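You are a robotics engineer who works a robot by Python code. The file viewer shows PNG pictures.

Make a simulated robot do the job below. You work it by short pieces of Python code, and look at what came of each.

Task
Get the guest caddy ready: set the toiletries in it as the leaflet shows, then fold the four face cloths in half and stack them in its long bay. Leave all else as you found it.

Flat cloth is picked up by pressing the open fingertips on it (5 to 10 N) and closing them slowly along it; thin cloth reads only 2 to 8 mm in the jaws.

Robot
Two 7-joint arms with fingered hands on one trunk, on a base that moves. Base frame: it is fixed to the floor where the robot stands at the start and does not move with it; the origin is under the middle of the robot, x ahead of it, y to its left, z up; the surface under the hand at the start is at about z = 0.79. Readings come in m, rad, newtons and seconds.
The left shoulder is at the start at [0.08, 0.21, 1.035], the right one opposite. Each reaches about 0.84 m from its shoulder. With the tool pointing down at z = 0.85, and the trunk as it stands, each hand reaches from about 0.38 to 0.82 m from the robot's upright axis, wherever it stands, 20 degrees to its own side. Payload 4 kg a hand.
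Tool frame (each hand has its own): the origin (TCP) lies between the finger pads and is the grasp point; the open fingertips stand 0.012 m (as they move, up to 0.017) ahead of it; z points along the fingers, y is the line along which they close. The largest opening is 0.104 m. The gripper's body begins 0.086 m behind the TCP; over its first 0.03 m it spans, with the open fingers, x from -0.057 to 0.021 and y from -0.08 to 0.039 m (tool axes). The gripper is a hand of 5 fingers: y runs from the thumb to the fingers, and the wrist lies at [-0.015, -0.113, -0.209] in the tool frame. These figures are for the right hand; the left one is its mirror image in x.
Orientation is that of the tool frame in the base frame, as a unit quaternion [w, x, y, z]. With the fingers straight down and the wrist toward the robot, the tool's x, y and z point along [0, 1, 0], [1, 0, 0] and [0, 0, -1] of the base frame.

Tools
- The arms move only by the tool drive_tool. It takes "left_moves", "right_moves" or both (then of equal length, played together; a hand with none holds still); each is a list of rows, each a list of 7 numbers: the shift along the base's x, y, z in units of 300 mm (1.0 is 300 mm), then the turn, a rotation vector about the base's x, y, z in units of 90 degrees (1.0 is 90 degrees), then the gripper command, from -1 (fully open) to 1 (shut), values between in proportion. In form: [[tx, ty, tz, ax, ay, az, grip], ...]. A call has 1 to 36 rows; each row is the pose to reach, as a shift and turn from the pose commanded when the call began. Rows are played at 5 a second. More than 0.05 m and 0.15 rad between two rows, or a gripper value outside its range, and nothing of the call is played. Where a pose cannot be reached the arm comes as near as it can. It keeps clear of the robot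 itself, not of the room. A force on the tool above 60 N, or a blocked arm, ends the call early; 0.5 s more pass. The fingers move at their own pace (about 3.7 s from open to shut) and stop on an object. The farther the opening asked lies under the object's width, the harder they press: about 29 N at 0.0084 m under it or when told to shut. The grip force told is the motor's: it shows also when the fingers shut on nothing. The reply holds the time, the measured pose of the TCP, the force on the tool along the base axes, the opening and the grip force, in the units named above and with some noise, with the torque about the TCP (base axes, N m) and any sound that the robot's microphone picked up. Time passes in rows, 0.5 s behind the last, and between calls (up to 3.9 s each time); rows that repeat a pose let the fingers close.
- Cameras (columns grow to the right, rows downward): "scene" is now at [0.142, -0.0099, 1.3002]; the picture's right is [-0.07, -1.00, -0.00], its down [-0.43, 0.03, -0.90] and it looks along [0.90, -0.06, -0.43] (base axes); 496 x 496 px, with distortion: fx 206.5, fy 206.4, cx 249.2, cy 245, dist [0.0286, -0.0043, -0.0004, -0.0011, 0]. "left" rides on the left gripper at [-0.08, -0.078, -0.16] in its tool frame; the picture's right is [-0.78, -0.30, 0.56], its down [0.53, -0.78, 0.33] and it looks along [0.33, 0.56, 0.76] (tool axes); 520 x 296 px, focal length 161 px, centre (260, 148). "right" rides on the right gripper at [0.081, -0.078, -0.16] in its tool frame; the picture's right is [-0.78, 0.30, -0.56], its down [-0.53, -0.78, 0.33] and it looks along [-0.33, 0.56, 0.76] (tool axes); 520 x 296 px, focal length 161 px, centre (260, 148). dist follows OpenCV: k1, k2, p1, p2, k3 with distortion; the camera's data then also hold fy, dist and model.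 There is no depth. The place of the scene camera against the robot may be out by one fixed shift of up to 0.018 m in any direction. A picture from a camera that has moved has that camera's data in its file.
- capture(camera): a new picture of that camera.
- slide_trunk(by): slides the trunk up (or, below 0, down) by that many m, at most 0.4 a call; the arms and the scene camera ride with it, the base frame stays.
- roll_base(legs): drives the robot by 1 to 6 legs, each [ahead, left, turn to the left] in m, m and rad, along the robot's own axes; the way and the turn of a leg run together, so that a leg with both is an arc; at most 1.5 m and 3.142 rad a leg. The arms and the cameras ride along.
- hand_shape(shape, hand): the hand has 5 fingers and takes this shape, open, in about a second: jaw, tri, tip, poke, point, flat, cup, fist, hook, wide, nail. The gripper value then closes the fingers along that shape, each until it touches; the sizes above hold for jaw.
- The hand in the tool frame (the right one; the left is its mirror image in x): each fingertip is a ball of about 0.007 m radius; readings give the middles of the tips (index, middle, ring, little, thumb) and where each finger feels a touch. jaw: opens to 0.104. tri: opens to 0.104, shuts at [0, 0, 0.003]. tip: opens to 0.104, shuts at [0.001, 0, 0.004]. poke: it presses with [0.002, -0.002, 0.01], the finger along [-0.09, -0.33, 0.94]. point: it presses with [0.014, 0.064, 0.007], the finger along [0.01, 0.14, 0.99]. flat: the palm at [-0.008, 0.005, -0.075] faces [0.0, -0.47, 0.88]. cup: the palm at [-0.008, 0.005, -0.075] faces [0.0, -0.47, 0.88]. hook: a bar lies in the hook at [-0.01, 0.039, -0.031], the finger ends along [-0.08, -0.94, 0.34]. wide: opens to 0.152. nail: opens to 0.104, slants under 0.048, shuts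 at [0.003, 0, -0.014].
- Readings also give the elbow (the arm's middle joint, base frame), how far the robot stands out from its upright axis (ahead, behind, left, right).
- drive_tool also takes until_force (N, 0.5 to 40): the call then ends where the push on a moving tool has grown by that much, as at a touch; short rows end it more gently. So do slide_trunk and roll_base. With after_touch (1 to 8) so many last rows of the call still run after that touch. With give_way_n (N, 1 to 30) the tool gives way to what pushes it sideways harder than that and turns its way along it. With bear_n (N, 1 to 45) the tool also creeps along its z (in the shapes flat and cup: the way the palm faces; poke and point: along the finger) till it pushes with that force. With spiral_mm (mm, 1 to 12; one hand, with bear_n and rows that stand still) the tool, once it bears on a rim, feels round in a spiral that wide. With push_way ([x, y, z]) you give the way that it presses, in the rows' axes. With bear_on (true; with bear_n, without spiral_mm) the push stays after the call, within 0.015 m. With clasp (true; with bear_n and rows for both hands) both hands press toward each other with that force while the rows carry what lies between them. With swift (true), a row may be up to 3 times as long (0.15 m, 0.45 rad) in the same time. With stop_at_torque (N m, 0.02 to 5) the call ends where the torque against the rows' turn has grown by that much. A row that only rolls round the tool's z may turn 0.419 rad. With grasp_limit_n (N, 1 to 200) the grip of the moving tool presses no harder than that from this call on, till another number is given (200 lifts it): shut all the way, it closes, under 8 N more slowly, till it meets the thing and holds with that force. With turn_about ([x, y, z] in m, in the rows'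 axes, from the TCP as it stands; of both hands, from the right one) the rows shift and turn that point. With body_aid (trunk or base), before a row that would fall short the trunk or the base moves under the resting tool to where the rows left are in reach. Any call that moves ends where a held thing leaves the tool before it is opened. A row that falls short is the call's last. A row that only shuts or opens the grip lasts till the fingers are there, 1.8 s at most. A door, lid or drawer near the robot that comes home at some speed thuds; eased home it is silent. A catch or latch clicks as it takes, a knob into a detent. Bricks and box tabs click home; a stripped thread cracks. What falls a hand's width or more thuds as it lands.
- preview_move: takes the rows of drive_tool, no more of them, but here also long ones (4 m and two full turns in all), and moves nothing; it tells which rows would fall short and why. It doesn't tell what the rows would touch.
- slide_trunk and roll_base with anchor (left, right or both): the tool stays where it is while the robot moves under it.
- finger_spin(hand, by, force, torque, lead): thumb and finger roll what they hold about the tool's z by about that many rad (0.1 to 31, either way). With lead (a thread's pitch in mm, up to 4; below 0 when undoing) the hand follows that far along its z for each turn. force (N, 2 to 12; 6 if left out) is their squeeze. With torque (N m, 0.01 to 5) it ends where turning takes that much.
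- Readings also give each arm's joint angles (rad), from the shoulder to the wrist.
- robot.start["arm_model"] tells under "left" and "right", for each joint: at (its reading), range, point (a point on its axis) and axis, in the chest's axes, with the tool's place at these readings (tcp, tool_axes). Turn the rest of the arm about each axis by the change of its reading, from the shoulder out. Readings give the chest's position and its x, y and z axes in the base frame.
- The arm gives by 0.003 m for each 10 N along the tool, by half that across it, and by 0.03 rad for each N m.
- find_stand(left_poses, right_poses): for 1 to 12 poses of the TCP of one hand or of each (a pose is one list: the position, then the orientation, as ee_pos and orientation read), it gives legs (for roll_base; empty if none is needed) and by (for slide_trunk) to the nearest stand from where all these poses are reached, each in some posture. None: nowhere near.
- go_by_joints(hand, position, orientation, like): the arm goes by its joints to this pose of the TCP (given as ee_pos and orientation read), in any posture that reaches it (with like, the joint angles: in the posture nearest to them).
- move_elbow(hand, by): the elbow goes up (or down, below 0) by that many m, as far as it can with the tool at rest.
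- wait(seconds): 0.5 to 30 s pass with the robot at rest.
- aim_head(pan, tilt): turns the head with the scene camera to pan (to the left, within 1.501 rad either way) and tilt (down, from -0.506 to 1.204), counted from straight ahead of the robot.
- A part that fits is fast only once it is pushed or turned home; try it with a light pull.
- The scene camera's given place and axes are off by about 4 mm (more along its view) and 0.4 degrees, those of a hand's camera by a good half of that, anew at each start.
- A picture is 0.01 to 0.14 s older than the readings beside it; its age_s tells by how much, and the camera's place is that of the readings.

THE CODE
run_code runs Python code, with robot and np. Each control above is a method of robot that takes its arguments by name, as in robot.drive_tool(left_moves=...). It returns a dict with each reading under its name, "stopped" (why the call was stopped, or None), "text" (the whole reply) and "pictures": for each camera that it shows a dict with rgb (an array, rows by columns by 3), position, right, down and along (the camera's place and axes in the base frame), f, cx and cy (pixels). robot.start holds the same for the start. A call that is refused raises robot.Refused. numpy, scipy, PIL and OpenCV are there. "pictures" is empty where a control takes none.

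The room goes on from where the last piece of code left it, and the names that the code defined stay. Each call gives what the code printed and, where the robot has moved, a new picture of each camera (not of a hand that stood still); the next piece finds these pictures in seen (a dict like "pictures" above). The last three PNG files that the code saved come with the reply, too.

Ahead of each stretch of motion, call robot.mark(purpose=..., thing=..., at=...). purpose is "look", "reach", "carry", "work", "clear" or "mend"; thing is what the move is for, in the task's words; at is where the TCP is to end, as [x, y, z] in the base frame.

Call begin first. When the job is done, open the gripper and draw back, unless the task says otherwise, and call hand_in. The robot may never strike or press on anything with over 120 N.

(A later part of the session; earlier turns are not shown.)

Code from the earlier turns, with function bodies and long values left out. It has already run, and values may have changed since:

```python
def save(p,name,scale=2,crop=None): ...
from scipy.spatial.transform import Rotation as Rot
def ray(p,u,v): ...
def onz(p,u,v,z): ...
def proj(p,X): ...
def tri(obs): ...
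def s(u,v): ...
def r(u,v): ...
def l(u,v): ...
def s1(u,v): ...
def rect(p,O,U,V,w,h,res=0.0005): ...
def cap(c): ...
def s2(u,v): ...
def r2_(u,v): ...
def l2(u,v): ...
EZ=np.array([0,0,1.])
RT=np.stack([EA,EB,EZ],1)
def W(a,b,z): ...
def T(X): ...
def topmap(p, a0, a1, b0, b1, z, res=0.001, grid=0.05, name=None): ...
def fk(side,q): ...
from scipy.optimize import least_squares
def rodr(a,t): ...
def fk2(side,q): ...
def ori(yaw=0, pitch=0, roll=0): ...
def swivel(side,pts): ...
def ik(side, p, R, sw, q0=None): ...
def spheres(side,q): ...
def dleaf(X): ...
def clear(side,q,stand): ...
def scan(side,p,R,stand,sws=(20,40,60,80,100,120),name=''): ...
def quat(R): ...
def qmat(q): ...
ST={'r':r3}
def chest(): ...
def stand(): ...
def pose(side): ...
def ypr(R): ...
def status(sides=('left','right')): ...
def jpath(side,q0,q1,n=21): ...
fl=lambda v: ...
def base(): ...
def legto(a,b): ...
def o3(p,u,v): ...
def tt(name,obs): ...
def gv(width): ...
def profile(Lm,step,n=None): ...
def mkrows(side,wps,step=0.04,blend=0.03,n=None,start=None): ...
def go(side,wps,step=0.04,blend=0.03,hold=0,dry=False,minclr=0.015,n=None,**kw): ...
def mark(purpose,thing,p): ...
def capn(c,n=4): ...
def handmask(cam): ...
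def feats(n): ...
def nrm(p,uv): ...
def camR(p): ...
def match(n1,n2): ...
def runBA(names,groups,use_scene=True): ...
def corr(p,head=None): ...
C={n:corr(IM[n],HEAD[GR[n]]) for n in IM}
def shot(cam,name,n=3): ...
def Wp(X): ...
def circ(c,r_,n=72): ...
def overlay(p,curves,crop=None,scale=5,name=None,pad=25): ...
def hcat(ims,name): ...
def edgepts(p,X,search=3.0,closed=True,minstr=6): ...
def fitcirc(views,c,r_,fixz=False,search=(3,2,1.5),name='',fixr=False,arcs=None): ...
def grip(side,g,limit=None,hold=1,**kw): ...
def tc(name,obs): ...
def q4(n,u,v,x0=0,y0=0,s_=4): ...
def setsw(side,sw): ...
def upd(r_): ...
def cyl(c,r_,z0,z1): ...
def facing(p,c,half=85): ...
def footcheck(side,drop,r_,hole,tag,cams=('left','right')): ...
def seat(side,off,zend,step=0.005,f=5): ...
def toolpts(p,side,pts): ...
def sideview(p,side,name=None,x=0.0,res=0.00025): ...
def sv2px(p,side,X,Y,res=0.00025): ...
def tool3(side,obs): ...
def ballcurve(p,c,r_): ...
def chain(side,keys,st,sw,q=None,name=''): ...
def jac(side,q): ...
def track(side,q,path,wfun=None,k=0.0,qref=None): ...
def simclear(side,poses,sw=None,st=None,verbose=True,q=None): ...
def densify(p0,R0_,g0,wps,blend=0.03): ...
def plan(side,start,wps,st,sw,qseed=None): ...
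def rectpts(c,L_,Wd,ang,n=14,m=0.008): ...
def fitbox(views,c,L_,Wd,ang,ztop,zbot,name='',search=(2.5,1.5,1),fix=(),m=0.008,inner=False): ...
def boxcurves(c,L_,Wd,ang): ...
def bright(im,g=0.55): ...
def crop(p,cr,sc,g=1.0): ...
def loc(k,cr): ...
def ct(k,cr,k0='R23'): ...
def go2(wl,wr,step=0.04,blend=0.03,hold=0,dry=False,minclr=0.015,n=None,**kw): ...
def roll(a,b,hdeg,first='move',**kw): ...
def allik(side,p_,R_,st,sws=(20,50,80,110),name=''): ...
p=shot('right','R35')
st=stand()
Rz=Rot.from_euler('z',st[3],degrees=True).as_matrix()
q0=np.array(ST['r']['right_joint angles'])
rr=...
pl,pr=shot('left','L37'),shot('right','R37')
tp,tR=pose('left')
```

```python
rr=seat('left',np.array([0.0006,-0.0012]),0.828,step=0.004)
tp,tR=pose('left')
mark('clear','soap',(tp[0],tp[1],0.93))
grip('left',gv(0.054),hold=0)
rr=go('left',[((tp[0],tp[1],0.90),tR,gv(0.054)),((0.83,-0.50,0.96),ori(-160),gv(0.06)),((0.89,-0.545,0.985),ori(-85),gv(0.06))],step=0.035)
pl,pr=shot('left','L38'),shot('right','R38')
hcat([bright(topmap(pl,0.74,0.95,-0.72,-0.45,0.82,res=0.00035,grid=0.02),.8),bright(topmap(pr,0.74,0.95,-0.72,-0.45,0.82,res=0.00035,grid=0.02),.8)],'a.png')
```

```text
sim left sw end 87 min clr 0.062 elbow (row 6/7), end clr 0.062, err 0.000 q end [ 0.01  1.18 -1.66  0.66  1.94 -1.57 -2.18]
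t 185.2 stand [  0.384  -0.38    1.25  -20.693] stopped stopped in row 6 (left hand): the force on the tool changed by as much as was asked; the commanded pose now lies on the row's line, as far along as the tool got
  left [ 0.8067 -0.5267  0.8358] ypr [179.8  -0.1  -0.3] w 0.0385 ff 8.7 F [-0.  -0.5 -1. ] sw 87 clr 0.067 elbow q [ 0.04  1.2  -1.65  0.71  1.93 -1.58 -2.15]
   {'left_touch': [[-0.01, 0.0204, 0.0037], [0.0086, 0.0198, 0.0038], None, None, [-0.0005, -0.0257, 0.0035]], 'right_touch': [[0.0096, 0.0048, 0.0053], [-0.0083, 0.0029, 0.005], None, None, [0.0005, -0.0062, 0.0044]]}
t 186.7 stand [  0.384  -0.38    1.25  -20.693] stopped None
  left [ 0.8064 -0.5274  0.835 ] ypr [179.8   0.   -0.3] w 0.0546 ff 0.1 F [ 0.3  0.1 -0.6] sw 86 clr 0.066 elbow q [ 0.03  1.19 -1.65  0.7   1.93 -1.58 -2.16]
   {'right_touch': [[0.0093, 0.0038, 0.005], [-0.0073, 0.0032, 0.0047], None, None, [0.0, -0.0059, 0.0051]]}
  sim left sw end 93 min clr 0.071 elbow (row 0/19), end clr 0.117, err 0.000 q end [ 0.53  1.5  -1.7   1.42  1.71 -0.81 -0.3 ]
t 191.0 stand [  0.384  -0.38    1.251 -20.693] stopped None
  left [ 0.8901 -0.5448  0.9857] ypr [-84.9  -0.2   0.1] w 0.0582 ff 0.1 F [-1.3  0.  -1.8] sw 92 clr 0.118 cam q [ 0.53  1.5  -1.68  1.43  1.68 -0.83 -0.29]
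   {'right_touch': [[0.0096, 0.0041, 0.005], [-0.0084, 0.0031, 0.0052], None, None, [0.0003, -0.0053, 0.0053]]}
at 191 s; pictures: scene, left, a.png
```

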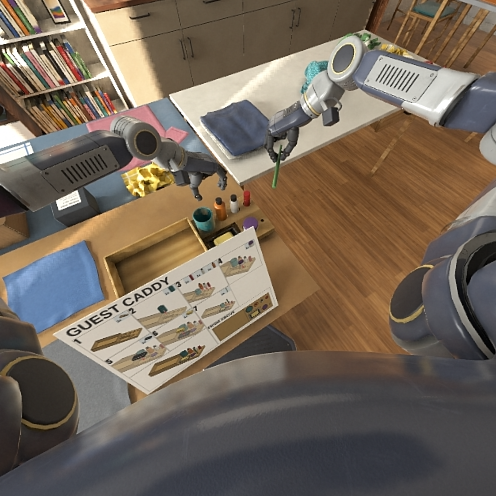

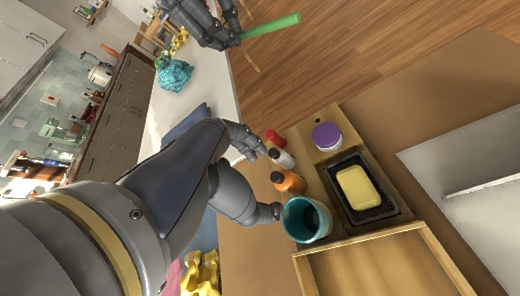

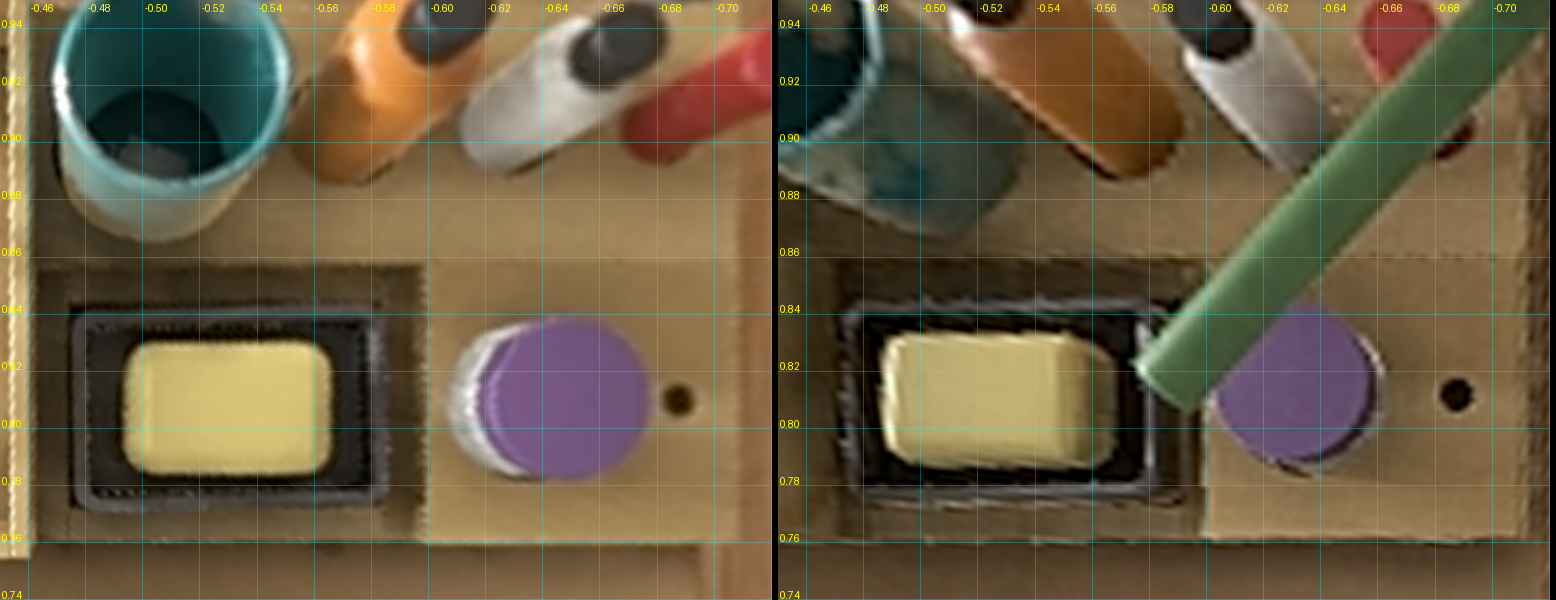

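```python
for k in ('R36','R38','L38'): h6=fitcirc([C[k]],(0.811,-0.687,0.817),0.0062,fixz=True,search=(2.5,1.5,1),name=k+' well6')
st=stand();Rz=Rot.from_euler('z',st[3],degrees=True).as_matrix();q0=np.array(ST['r']['right_joint angles'])
best=[]
for psi,pp in ((0,(0.82,-0.80,1.0)),(0,(0.82,-0.84,1.0)),(-8,(0.82,-0.80,1.0)),(-8,(0.82,-0.76,1.0))):
  for sw in (95,110):
    q1,e,_=ik('right',Rz.T@(np.array(pp)-np.array(st[:3])),Rz.T@ori(90+psi,0,-90),sw,np.array([1.36,0.86,-2.1,1.37,-0.06,0.77,-0.81]))
    d=jpath('right',q0,q1);ps=d[2]@Rz.T+np.array(st[:3])
    tips=np.array([(lambda f:f[0]+f[1]@[0.106,0,0.008])(fk2('right',q0+(q1-q0)*t)) for t in np.linspace(0,1,11)])@Rz.T+np.array(st[:3])
    print(psi,pp,sw,np.round(q1,2),np.round(d[:2],3),'tip zmin %.3f'%tips[:,2].min(),'tip bmax %.3f'%tips[:,1].max(),end=' ')
    plan('right',(pp,ori(90+psi,0,-90)),[((0.803,-0.689,0.95),None,None),((0.803,-0.689,0.903),None,None)],st,sw,q1)
```

```text
R36 well6  [ 0.8123 -0.6868  0.817 ] dia 0.0117 n 72 med 0.08 px
R38 well6  [ 0.8125 -0.6867  0.817 ] dia 0.0117 n 72 med 0.01 px
L38 well6  [ 0.81   -0.6893  0.817 ] dia 0.0111 n 72 med 0.09 px
0 (0.82, -0.8, 1.0) 95 [ 1.29  1.19 -1.99  1.31  0.1   0.93 -0.61] [0.19  0.002] tip zmin 0.894 tip bmax -0.686    start err 0.000 clr 0.179 palm [ 1.29  1.19 -1.99  1.31  0.1   0.93 -0.61]   sim right sw end 83 min clr 0.098 palm (row 3/6), end clr 0.109, err 0.000 q end [ 1.34  0.88 -2.14  1.35  0.01  0.79 -0.87]
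0 (0.82, -0.8, 1.0) 110 [ 1.21  1.33 -2.17  1.31  0.42  0.97 -0.8 ] [0.181 0.004] tip zmin 0.894 tip bmax -0.686    start err 0.000 clr 0.179 palm [ 1.21  1.33 -2.17  1.31  0.42  0.97 -0.8 ]   sim right sw end 98 min clr 0.098 palm (row 3/6), end clr 0.109, err 0.000 q end [ 1.22  1.01 -2.27  1.35  0.36  0.82 -1.09]
0 (0.82, -0.84, 1.0) 95 [ 1.26  1.19 -1.94  1.16  0.06  1.06 -0.55] [0.189 0.   ] tip zmin 0.894 tip bmax -0.686    start err 0.000 clr 0.217 palm [ 1.26  1.19 -1.94  1.16  0.06  1.06 -0.55]   sim right sw end 81 min clr 0.098 palm (row 4/7), end clr 0.109, err 0.000 q end [ 1.36  0.86 -2.12  1.35 -0.04  0.79 -0.83]
0 (0.82, -0.84, 1.0) 110 [ 1.19  1.32 -2.14  1.16  0.36  1.09 -0.71] [0.181 0.   ] tip zmin 0.894 tip bmax -0.686    start err 0.000 clr 0.217 palm [ 1.19  1.32 -2.14  1.16  0.36  1.09 -0.71]   sim right sw end 95 min clr 0.098 palm (row 4/7), end clr 0.109, err 0.000 q end [ 1.25  0.98 -2.24  1.35  0.3   0.81 -1.05]
-8 (0.82, -0.8, 1.0) 95 [ 1.35  1.19 -2.04  1.44  0.25  0.75 -0.76] [0.164 0.019] tip zmin 0.893 tip bmax -0.686    start err 0.000 clr 0.174 palm [ 1.35  1.19 -2.04  1.44  0.25  0.75 -0.76]   sim right sw end 79 min clr 0.096 palm (row 3/6), end clr 0.108, err 0.000 q end [ 1.42  0.84 -2.2   1.45  0.16  0.64 -1.04]
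-8 (0.82, -0.8, 1.0) 110 [ 1.25  1.33 -2.21  1.44  0.6   0.82 -0.98] [0.154 0.019] tip zmin 0.889 tip bmax -0.686    start err 0.000 clr 0.174 palm [ 1.25  1.33 -2.21  1.44  0.6   0.82 -0.98]   sim right sw end 94 min clr 0.096 palm (row 3/6), end clr 0.108, err 0.000 q end [ 1.28  0.97 -2.31  1.45  0.55  0.7  -1.3 ]
-8 (0.82, -0.76, 1.0) 95 [ 1.34  1.19 -2.1   1.55  0.36  0.65 -0.9 ] [0.17  0.035] tip zmin 0.873 tip bmax -0.686    start err 0.000 clr 0.138 palm [ 1.34  1.19 -2.1   1.55  0.36  0.65 -0.9 ]   sim right sw end 84 min clr 0.095 palm (row 2/5), end clr 0.108, err 0.000 q end [ 1.37  0.88 -2.23  1.45  0.28  0.65 -1.13]
-8 (0.82, -0.76, 1.0) 110 [ 1.23  1.34 -2.25  1.55  0.74  0.74 -1.15] [0.157 0.033] tip zmin 0.873 tip bmax -0.686    start err 0.000 clr 0.138 palm [ 1.23  1.34 -2.25  1.55  0.74  0.74 -1.15]   sim right sw end 100 min clr 0.095 palm (row 2/5), end clr 0.108, err 0.000 q end [ 1.23  1.02 -2.35  1.45  0.68  0.74 -1.38]
at 191 s; pictures: none, as the robot has not moved
```

```python
pp=np.array([0.82,-0.80,1.0]);q1,e,_=ik('right',Rz.T@(pp-np.array(st[:3])),Rz.T@ori(90,0,-90),105,np.array([1.36,0.86,-2.1,1.37,-0.06,0.77,-0.81]))
mark('carry','toothbrush',(0.8035,-0.689,0.903))
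rr=upd(robot.go_by_joints(hand='right',position=fl(W(*pp)),orientation=quat(RT@ori(90,0,-90)),like=fl(q1)));status()
if rr['right_width']>0.003:
    rr=go2([((0.97,-0.59,0.97),ori(-82),None),((0.978,-0.63,0.90),ori(-80),None)],[((0.806,-0.70,0.985),ori(90,0,-90),None),((0.8042,-0.689,0.935),ori(90,0,-90),None)],step=0.03)
    pl,pr=shot('left','L39'),shot('right','R39')
```

```text
Traceback (most recent call last):
  File "code79", line 4, in <module>
    rr=upd(robot.go_by_joints(hand='right',position=fl(W(*pp)),orientation=quat(RT@ori(90,0,-90)),like=fl(q1)));status()
           ~~~~~~~~~~~~~~~~~~^^^^^^^^^^^^^^^^^^^^^^^^^^^^^^^^^^^^^^^^^^^^^^^^^^^^^^^^^^^^^^^^^^^^^^^^^^^^^^^^^
Refused: it found no way there; nothing moved
at 191 s; pictures: scene
```

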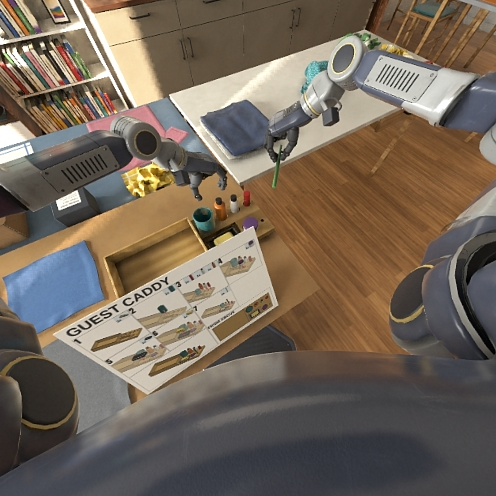

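```python
def tryp(wps,side='right',step=0.04):
    rows,poses=mkrows(side,wps,step);simclear(side,poses);pv=robot.preview_move(**{side+'_moves':rows});print('  ',len(rows),pv['text'].split('\n')[0][:420])
for psi in (-25,-10,0,15):
    print('psi',psi)
    tryp([((0.82,-0.76,1.0),ori(90+psi,0,-90),None),((0.8042,-0.689,0.98),None,None),((0.8042,-0.689,0.903),None,None)])
print('via -25');tryp([((0.82,-0.76,1.0),ori(60,0,-90),None),((0.8042,-0.689,0.98),ori(90,0,-90),None),((0.8042,-0.689,0.903),None,None)])
```

```text
psi -25
  sim right sw end 46 min clr 0.078 wrist (row 17/18), end clr 0.078, err 0.000 q end [ 1.8   0.54 -2.3   1.58  0.04  0.37 -1.21]
   18 every row is in reach
psi -10
  sim right sw end 31 min clr 0.059 palm (row 16/19), end clr 0.065, err 0.089 q end [ 1.85  0.37 -2.11  1.53  2.05 -0.81 -2.98]
   19 right hand would fall short: row 16, 17, 18, 19 (row 16: joint 7 at its end (1 is at the shoulder); short by 0.022 m and 0.0 rad; another posture of the arm reaches the last pose; with body_aid the robot looks for a place from which the rows are in reach)
psi 0
  sim right sw end 11 min clr 0.089 palm (row 16/19), end clr 0.105, err 0.013 q end [ 1.63  0.12 -1.38  1.36  1.75 -1.29 -2.98]
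   19 right hand would fall short: row 16, 17, 18, 19 (row 16: joint 7 at its end (1 is at the shoulder); short by 0.025 m and 0.017 rad; another posture of the arm reaches the last pose; with body_aid the robot looks for a place from which the rows are in reach)
psi 15
  sim right sw end 20 min clr 0.098 palm (row 17/20), end clr 0.112, err 0.014 q end [ 1.06  0.32 -0.9   1.14  1.85 -1.51 -2.98]
   20 right hand would fall short: row 16, 17, 18, 19, 20 (row 16: joint 7 at its end (1 is at the shoulder); short by 0.015 m and 0.035 rad; another posture of the arm reaches the last pose; with body_aid the robot looks for a place from which the rows are in reach)
via -25
  sim right sw end 70 min clr 0.086 palm (row 16/20), end clr 0.110, err 0.000 q end [ 1.43  0.75 -2.02  1.35 -0.31  0.81 -0.66]
   20 every row is in reach
at 191 s; pictures: scene
```

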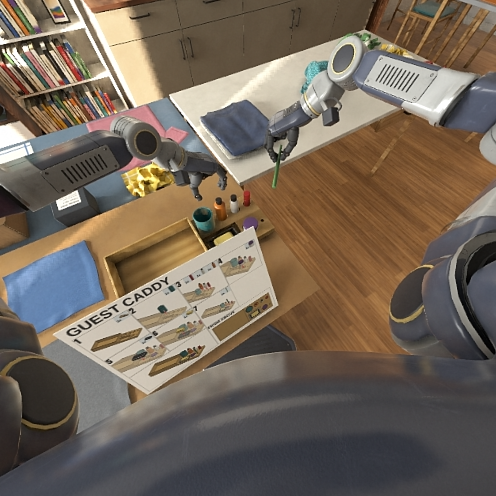

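```python
def jspeed(side,wps,step=0.035):
    st=stand();Rz=Rot.from_euler('z',st[3],degrees=True).as_matrix();rows,poses=mkrows(side,wps,step)
    qs=np.array(track(side,np.array(ST['r'][side+'_joint angles']),[(Rz.T@(p_-np.array(st[:3])),Rz.T@R_) for p_,R_ in poses]))
    print(len(rows),'max dq/row',np.round(np.abs(np.diff(qs,axis=0)).max(0),2),'end',np.round(qs[-1],2),'min q7 %.2f'%qs[:,6].min(),min(clear(side,q_,st) for q_ in qs))
for y1,r1_ in ((60,-90),(55,-80),(50,-75),(45,-80)):
    jspeed('right',[((0.83,-0.76,1.02),ori(y1,0,r1_),None),((0.806,-0.695,0.985),ori(90,0,-90),None),((0.8042,-0.689,0.935),None,None)])
```

```text
22 max dq/row [0.09 0.18 0.14 0.11 0.79 0.22 0.63] end [ 1.47  0.78 -2.    1.46 -0.38  0.76 -0.56] min q7 -1.00 (np.float64(0.08883629008461089), 'palm')
22 max dq/row [0.08 0.18 0.14 0.11 0.49 0.2  0.42] end [ 1.46  0.8  -2.01  1.46 -0.34  0.75 -0.58] min q7 -1.00 (np.float64(0.08872393277564161), 'palm')
22 max dq/row [0.08 0.15 0.11 0.11 0.52 0.19 0.39] end [ 1.5   0.74 -1.97  1.46 -0.47  0.77 -0.5 ] min q7 -1.00 (np.float64(0.08856994290557141), 'palm')
23 max dq/row [0.14 0.19 0.15 0.12 0.67 0.32 0.57] end [ 1.64  0.48 -1.77  1.46 -0.96  0.96 -0.23] min q7 -0.99 (np.float64(0.0883585335497119), 'palm')
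at 191 s; pictures: none, as the robot has not moved
```

```python
rr=go2([((0.97,-0.59,0.97),ori(-82),None),((0.978,-0.63,0.90),ori(-80),None)],[((0.83,-0.76,1.02),ori(55,0,-80),None),((0.806,-0.695,0.985),ori(90,0,-90),None),((0.8042,-0.689,0.935),None,None)],step=0.03)
if rr:
    pl,pr=shot('left','L39'),shot('right','R39')
    hole=np.array([0.8115,-0.6875,0.817])
    hcat([overlay(p_,[circ(hole,0.006,16)],scale=12,pad=26) for p_ in (pl,pr)],'a.png')
    print(T(pl['position']),T(pr['position']))
```

```text
sim left sw end 86 min clr 0.094 upper (row 24/25), end clr 0.094, err 0.000 q end [ 0.09  1.3  -1.59  0.65  1.8  -0.79 -0.65]
  sim right sw end 72 min clr 0.088 palm (row 21/25), end clr 0.097, err 0.000 q end [ 1.44  0.83 -2.03  1.46 -0.28  0.74 -0.62]
t 196.5 stand [  0.384  -0.38    1.251 -20.693] stopped None
  left [ 0.9779 -0.6305  0.9001] ypr [-80.2   0.3  -0.1] w 0.0582 ff 0.0 F [-0.3 -0.2  0.3] sw 85 clr 0.093 upper q [ 0.11  1.3  -1.57  0.67  1.78 -0.79 -0.64]
  right [ 0.8035 -0.6887  0.9347] ypr [ 90.2   0.  -90.2] w 0.0047 ff 9.7 F [-4.8 -0.3  0.3] sw 74 clr 0.095 palm q [ 1.43  0.85 -2.05  1.48 -0.23  0.73 -0.66]
   {'right_touch': [[0.0094, 0.0044, 0.0045], [-0.0082, 0.0042, 0.0046], None, None, [0.0004, -0.0061, 0.005]]}
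[ 0.8858 -0.5676  1.0581] [ 0.6439 -0.7684  0.854 ]
at 196 s; pictures: scene, right, left, a.png
```

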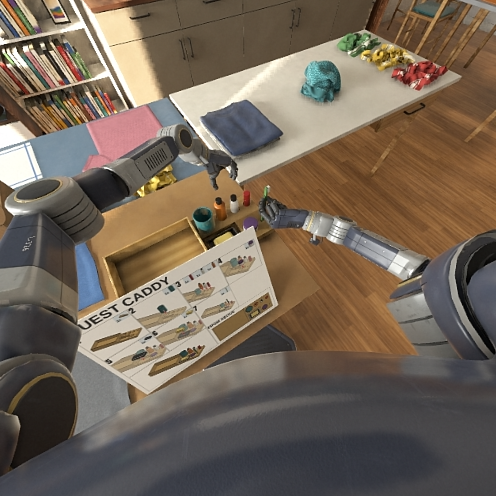

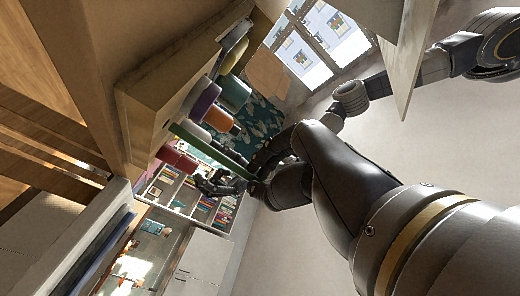

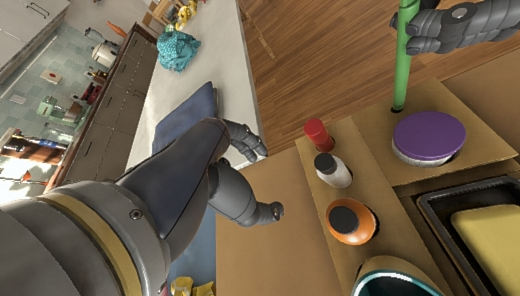

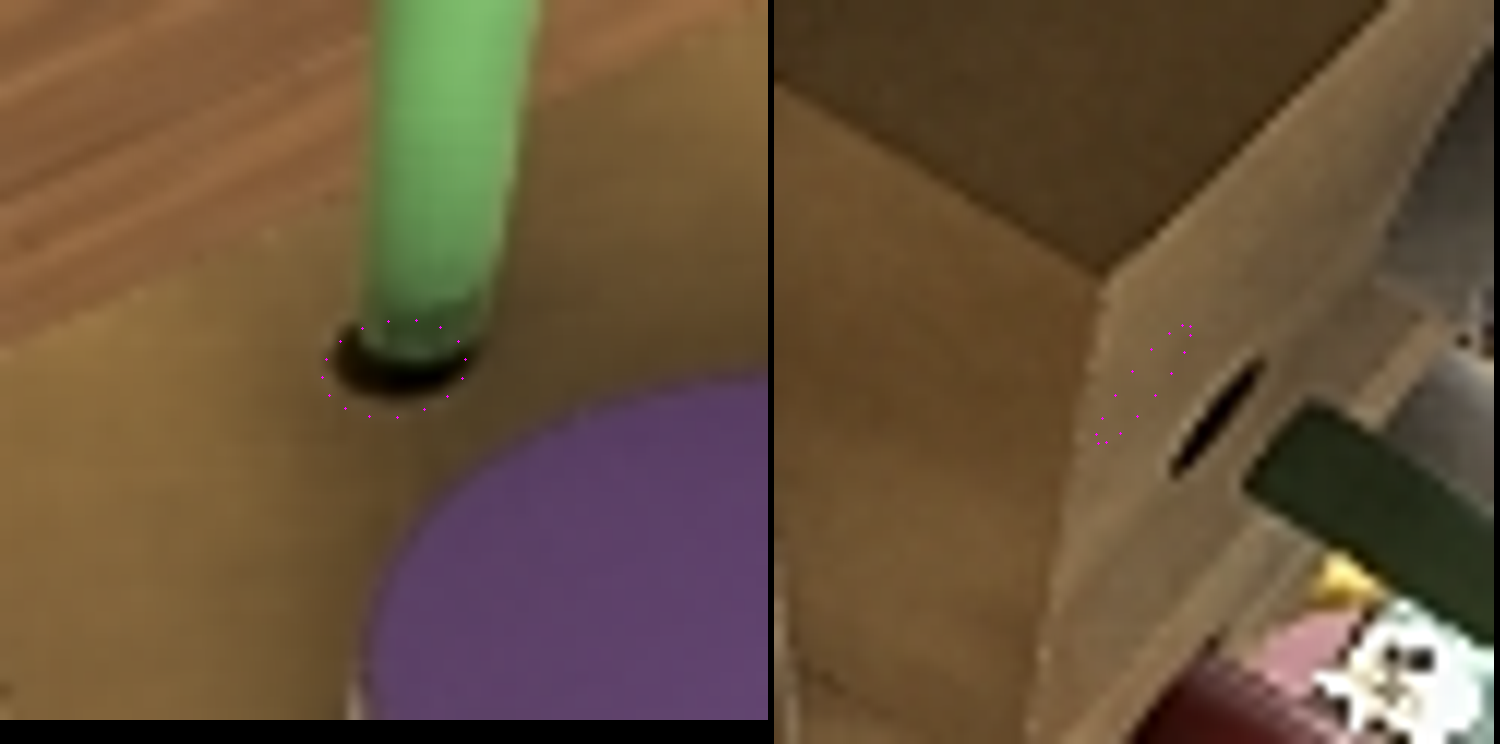

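```python
def line(a_,b_,n=30): return np.linspace(np.array(a_,float),np.array(b_,float),n)
cur=[line((0.761,-0.709,0.817),(0.952,-0.705,0.817)),line((0.761,-0.709,0.817),(0.760,-0.597,0.817)),line((0.761,-0.709,0.817),(0.761,-0.709,0.789),8),line((0.70,-0.712,0.789),(1.18,-0.712,0.789),60),
     line((0.62,-0.563,0.94),(0.687,-0.563,1.0515)),circ((0.909,-0.679,0.876),0.012,16),circ((0.8115,-0.633,0.843),0.026,24),circ((0.906,-0.57,0.910),0.01,16),circ(hole,0.006,16)]
overlay(pr,cur,crop=(60,0,440,240),scale=4,name='a.png')
tp,tR=pose('right')
cur2=[circ(tp+tR@[x,0.002,0.0075],0.0055,16) for x in (0.106,0.05,0.0)]+[circ(hole,0.006,16),line((0.761,-0.709,0.817),(0.952,-0.705,0.817)),circ((0.909,-0.679,0.876),0.012,16),circ((0.8115,-0.633,0.843),0.026,24)]
overlay(pl,cur2,crop=(290,0,520,190),scale=6,name='b.png')
print(ST['r']['text'] if 'text' in ST['r'] else ST['r'])
```

```text
clock: 196.5
left_ee_pos: [0.7586, -0.8823, 0.9001]
left_orientation: [0.003, 0.998, -0.058, -0.001]
left_contact_force: [-0.3, -0.1, 0.3]
left_ft_torque: [-0.02, -0.07, 0.1]
left_width: 0.0582
left_finger_force: 0.0
left_shape: tri
left_fingertips: [[-0.0088, 0.0364, 0.0038], [0.0084, 0.0374, 0.0043], [0.0248, -0.0069, -0.0553], [0.0371, -0.0073, -0.0621], [0.0005, -0.0371, 0.003]]
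left_joint angles: [0.106, 1.3, -1.574, 0.67, 1.784, -0.792, -0.644]
left_elbow: [0.706, -0.484, 1.171]
right_ee_pos: [0.5748, -0.8885, 0.9347]
right_orientation: [0.701, 0.1, 0.699, -0.1]
right_contact_force: [-4.7, 1.1, 0.3]
right_ft_torque: [0.04, -0.18, -0.44]
right_width: 0.0047
right_finger_force: 9.7
right_shape: tri
right_fingertips: [[0.0093, 0.0094, 0.004], [-0.0073, 0.0079, 0.0042], [-0.0247, -0.0041, -0.0648], [-0.0374, -0.0051, -0.0703], [-0.0002, -0.0113, 0.0031]]
right_touch: [[0.0094, 0.0044, 0.0045], [-0.0082, 0.0042, 0.0046], -, -, [0.0004, -0.0061, 0.005]]
right_joint angles: [1.431, 0.848, -2.046, 1.475, -0.23, 0.731, -0.661]
right_elbow: [0.066, -0.879, 1.059]
left joints allow a turn about the tool's z of: [0.349, -0.349]
right joints allow a turn about the tool's z of: [4.189, -4.014]
trunk travel left (down, up): [-0.625, 0.215]
robot x, y, heading: [0.26, -0.4706, -0.65]
stands out: [0.71, 0.27, 0.32, 0.52]
chest position: [0.2598, -0.4734, 1.2506]
chest axes: [[0.7966, -0.6045, -0.0028], [0.6045, 0.7966, 0.0008], [0.0018, -0.0024, 1.0]]
head pan, tilt: [-0.201, 1.098]
at 196 s; pictures: a.png, b.png
```

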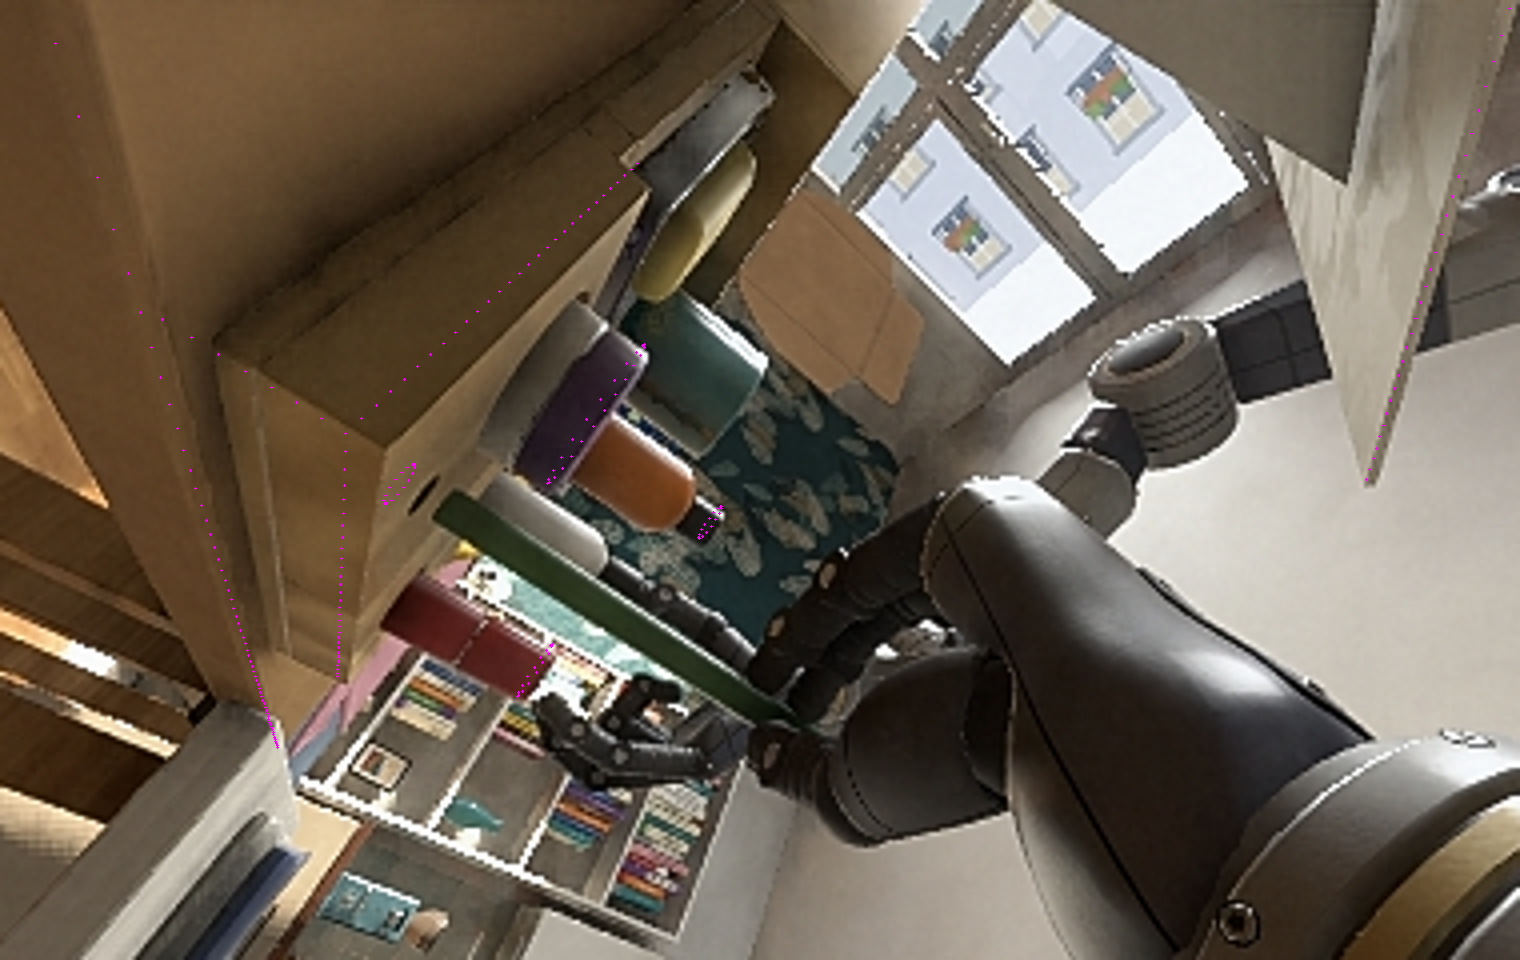

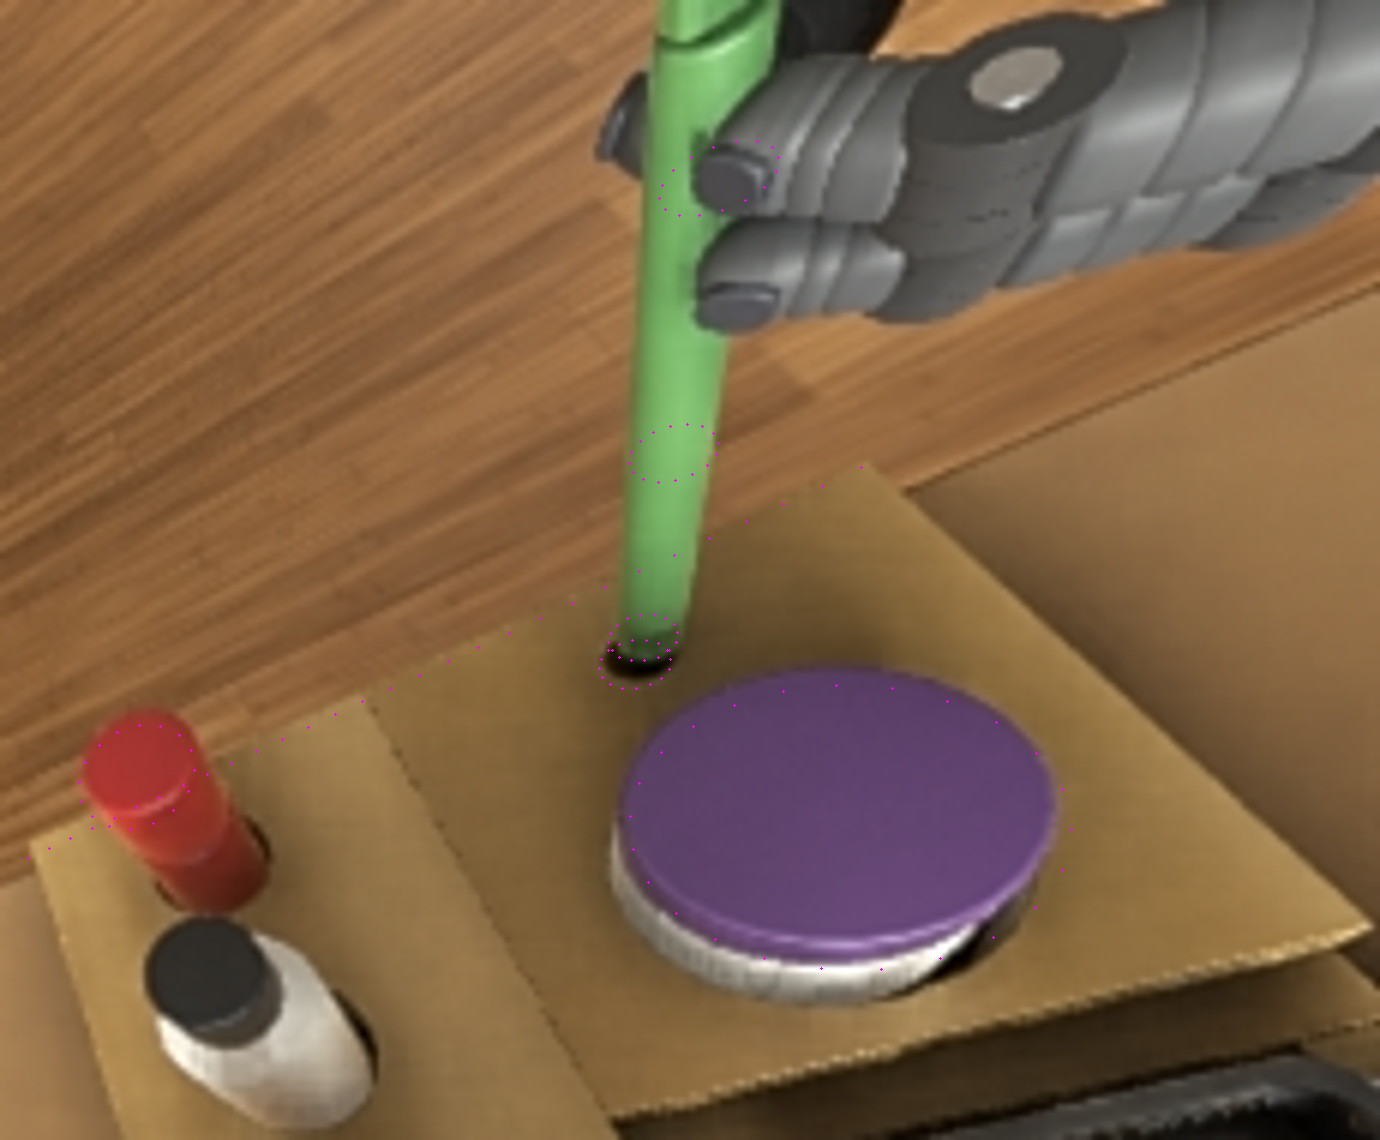

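```python
def silh(p,c0,c1,r_,n=20):
    o=T(p['position']);ax=(c1-c0)/np.linalg.norm(c1-c0);d=o-c0;d=d-ax*(d@ax);D=np.linalg.norm(d);d/=D;s_=np.cross(ax,d);k=r_/D
    return [line(c0,c1,n)+r_*(k*d+sg*np.sqrt(1-k*k)*s_) for sg in (1,-1)]
def arc(c,r_,a0,a1,n=16):
    t=np.radians(np.linspace(a0,a1,n));return np.c_[c[0]+r_*np.cos(t),c[1]+r_*np.sin(t),np.full(n,c[2])]
def fitgen(views,model,x0,scale,search=(2,1.3,1),prior=None):
    x=np.array(x0,float)
    for sr in search:
        D=[[edgepts(p,e,sr,closed=False,minstr=4) for e in model(x,p)] for p in views]
        def f(x):
            o=[((proj(p,Wp(e))-E)*nn).sum(1)[ok] for p,Dp in zip(views,D) for e,(E,nn,ok) in zip(model(x,p),Dp)]
            return np.concatenate(o+([prior(x)] if prior else []))
        s_=least_squares(f,x,loss='cauchy',f_scale=0.4,x_scale=scale);x=s_.x
    return x,np.median(abs(s_.fun))
def mbrush(x,p):
    tip=x[:3];up=np.array([x[3],x[4],1.0]);up/=np.linalg.norm(up)
    return silh(p,tip+0.004*up,tip+0.075*up,x[5])+[arc(tip,x[5],*facing(p,tip,60))]
def mhole(x,p):
    if p['cam']=='right': return [arc(x[:3],x[3],0,355,48)]
    return [arc(x[:3],x[3],*facing(p,x[:3],90),24)]
def brushcheck(pl,pr,h0):
    tp,tR=pose('right');t0=tp+tR@[0.106,0.002,0.0075]
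    B,e1=fitgen([pl,pr],mbrush,np.r_[t0,0,0,0.0055],[.001]*3+[.01,.01,.001])
    Hh,e2=fitgen([pl,pr],mhole,np.r_[h0,0.0061],[.001]*4)
    print('tip',B[:3],'lean deg',np.degrees(B[3:5]),'dia %.4f'%(2*B[5]),'med %.2f'%e1);print('hole',Hh[:3],'dia %.4f'%(2*Hh[3]),'med %.2f'%e2);print('hole-tip mm',np.round((Hh[:3]-B[:3])*1e3,2))
    ims=[]
    for p_ in (pl,pr):
        u,v=proj(p_,Wp(Hh[:3]))[0];ims.append(overlay(p_,mbrush(B,p_)+mhole(Hh,p_),crop=(int(u)-18,int(v)-22,int(u)+26,int(v)+18),scale=17))
    hcat(ims,'a.png');return B,Hh
B,Hh=brushcheck(pl,pr,np.array([0.8115,-0.6875,0.8225]))
```

```text
tip [ 0.8101 -0.6864  0.8278] lean deg [ 0.9429 -1.2646] dia 0.0106 med 0.11
hole [ 0.8115 -0.6865  0.8226] dia 0.0120 med 0.10
hole-tip mm [ 1.38 -0.08 -5.14]
at 196 s; pictures: a.png
```

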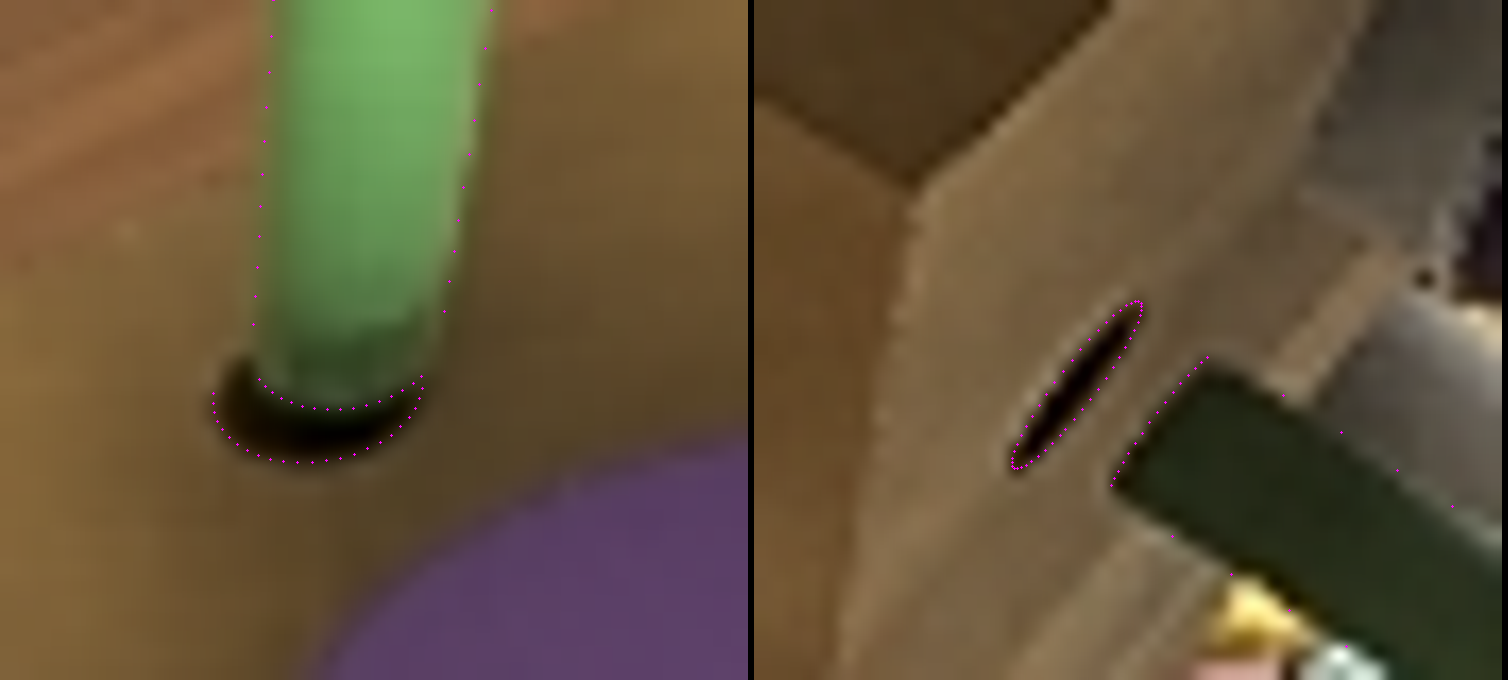

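```python
tp,tR=pose('right');up=np.array([B[3],B[4],1.0]);up/=np.linalg.norm(up);Rc_=Rot.from_rotvec(np.cross(up,EZ)).as_matrix()
tipn=np.r_[Hh[:2],Hh[2]+0.002];tn=tipn+Rc_@(tp-B[:3])
rr=go('right',[(tn,Rc_@tR,None)],n=3,hold=1)
pl,pr=shot('left','L40'),shot('right','R40')
B,Hh=brushcheck(pl,pr,Hh[:3]);print(tn)
```

```text
sim right sw end 74 min clr 0.097 palm (row 2/3), end clr 0.097, err 0.000 q end [ 1.43  0.83 -2.05  1.45 -0.24  0.74 -0.69]
t 198.1 stand [  0.383  -0.38    1.251 -20.693] stopped None
  right [ 0.8038 -0.6867  0.932 ] ypr [ 90.2  -1.1 -91. ] w 0.0047 ff 9.9 F [-6.7 -0.3  1.8] sw 73 clr 0.095 palm q [ 1.43  0.84 -2.05  1.47 -0.24  0.73 -0.68]
   {'right_touch': [[0.0097, 0.0039, 0.0051], [-0.0074, 0.0041, 0.0051], None, None, [-0.0003, -0.0067, 0.0045]]}
tip [ 0.8129 -0.6854  0.8251] lean deg [-1.013  -1.4566] dia 0.0107 med 0.16
hole [ 0.8131 -0.6855  0.8219] dia 0.0083 med 0.36
hole-tip mm [ 0.19 -0.06 -3.18]
[ 0.8031 -0.6864  0.9315]
at 198 s; pictures: scene, a.png
```

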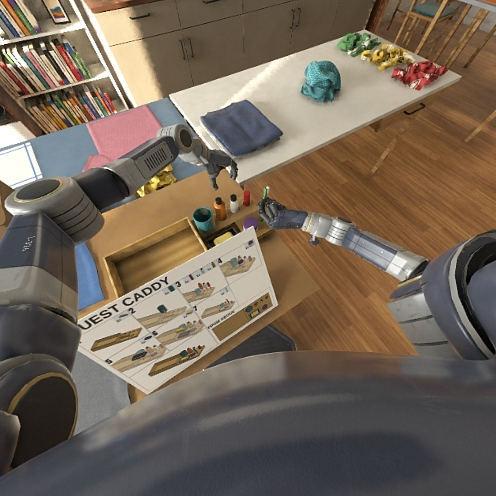

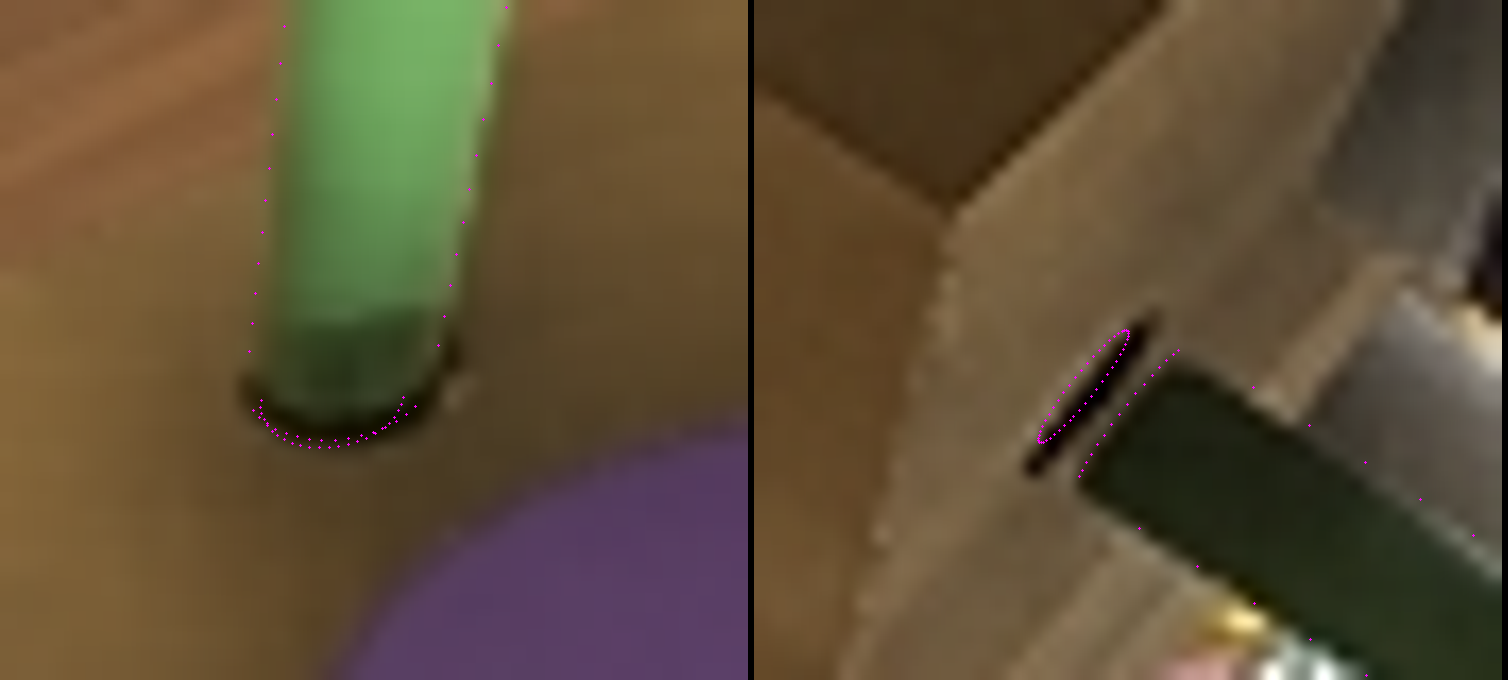

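```python
tp,tR=pose('right');z0=tp[2]
rows=[[0,0,float(-d/0.3),0,0,0,1.0] for d in np.r_[np.arange(0.0015,0.008,0.0015),np.arange(0.010,0.0325,0.003)]]
rr=upd(robot.drive_tool(right_moves=rows,until_force=5));status(('right',));print('down',z0-pose('right')[0][2])
pl,pr=shot('left','L41'),shot('right','R41')
ims=[]
for p_ in (pl,pr):
    u,v=proj(p_,Wp([0.8115,-0.6865,0.8226]))[0];ims.append(crop(p_,(int(u)-30,int(v)-45,int(u)+45,int(v)+25),10))
hcat(ims,'a.png')
```

```text
t 201.2 stand [  0.384  -0.38    1.251 -20.693] stopped stopped in row 13 (right hand): the force on the tool changed by as much as was asked; the commanded pose now lies on the row's line, as far along as the tool got
  right [ 0.8041 -0.6858  0.907 ] ypr [ 90.1  -1.1 -90.9] w 0.0021 ff 9.6 F [-5.1 -0.4 -0.8] sw 72 clr 0.105 palm q [ 1.42  0.78 -2.05  1.38 -0.25  0.78 -0.73]
down 0.025000000000000022
at 201 s; pictures: scene, right, a.png
```

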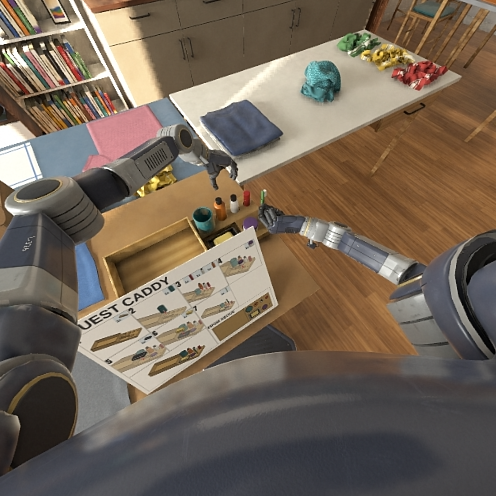

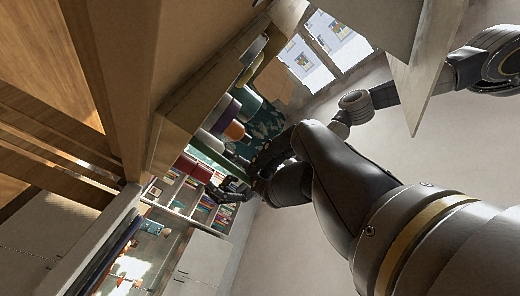

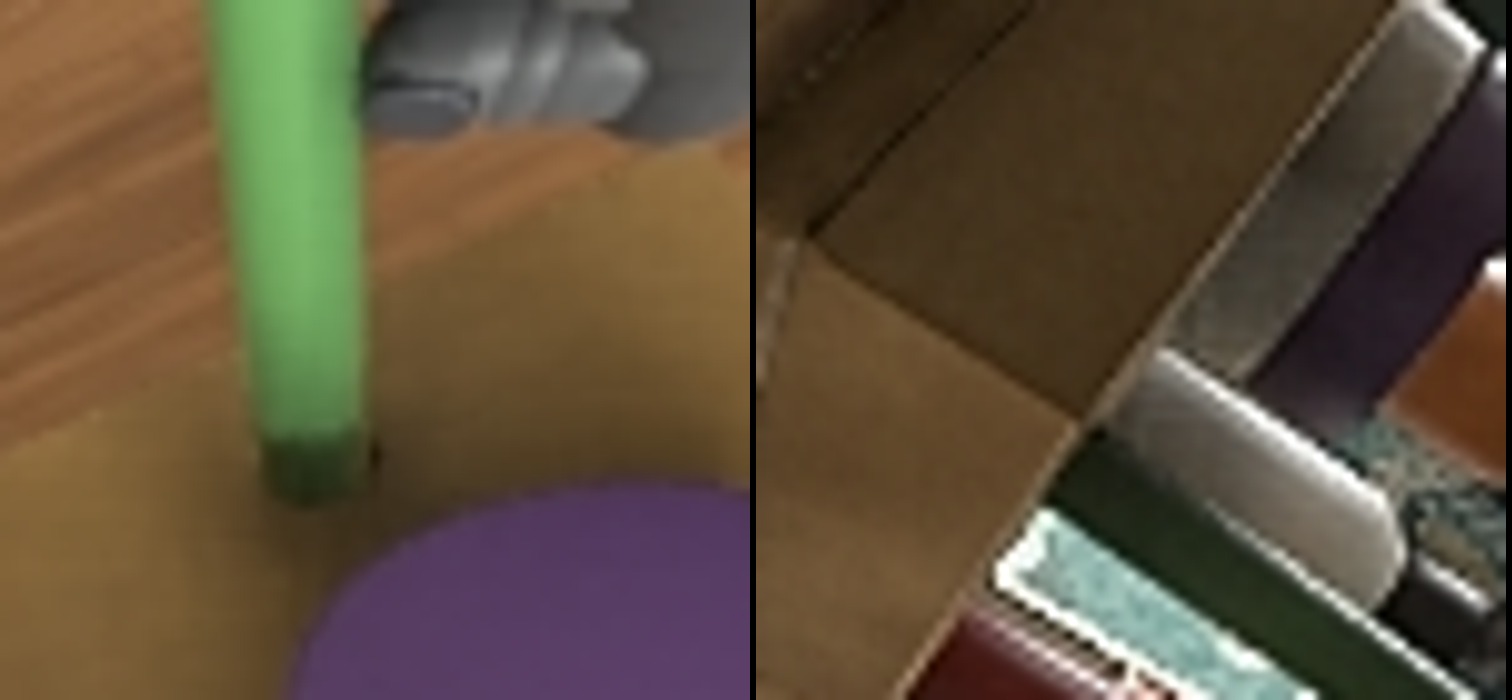

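```python
print(ST['r']['text'][ST['r']['text'].find('right_ee_pos'):][:900])
hcat([crop(C['L41'],(340,0,470,130),6),crop(C['R41'],(150,100,290,230),6,0.6)],'a.png')
def mb2(x,p):
    tip=np.array([x[0],x[1],0.8226]);up=np.array([x[2],x[3],1.0]);up/=np.linalg.norm(up)
    return silh(p,tip+0.012*up,tip+0.065*up,0.0053)
x,e=fitgen([pl,pr],mb2,[0.8115,-0.6865,0.07,0.0],[.001,.001,.01,.01],search=(3,2,1.3,1));print(x[:2],np.degrees(x[2:]),e)
```

```text
right_ee_pos: [0.5762, -0.8859, 0.907]
right_orientation: [0.704, 0.093, 0.695, -0.108]
right_contact_force: [-5.0, 1.1, -0.8]
right_ft_torque: [0.09, -0.17, -0.33]
right_width: 0.0021
right_finger_force: 9.6
right_shape: tri
right_fingertips: [[0.0082, 0.0049, 0.0025], [-0.0094, 0.0038, 0.0015], [-0.0247, -0.0041, -0.0648], [-0.0374, -0.0051, -0.0703], [-0.0007, -0.004, 0.0015]]
right_joint angles: [1.419, 0.782, -2.047, 1.382, -0.253, 0.78, -0.726]
right_elbow: [0.075, -0.869, 1.044]
right joints allow a turn about the tool's z of: [4.363, -4.014]
trunk travel left (down, up): [-0.626, 0.214]
robot x, y, heading: [0.26, -0.4706, -0.65]
stands out: [0.71, 0.27, 0.32, 0.5]
chest position: [0.2598, -0.4734, 1.2506]
chest axes: [[0.7966, -0.6045, -0.0029], [0.6045, 0.7966, 0.0008], [0.0018, -0.0024, 1.0]]
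head pan, tilt: [-0.201, 1.098]
stopped in row 13 (right hand): the force on the tool
[ 0.8122 -0.6858] [ 5.1286 -0.5223] 0.09223070121237878
at 201 s; pictures: a.png
```

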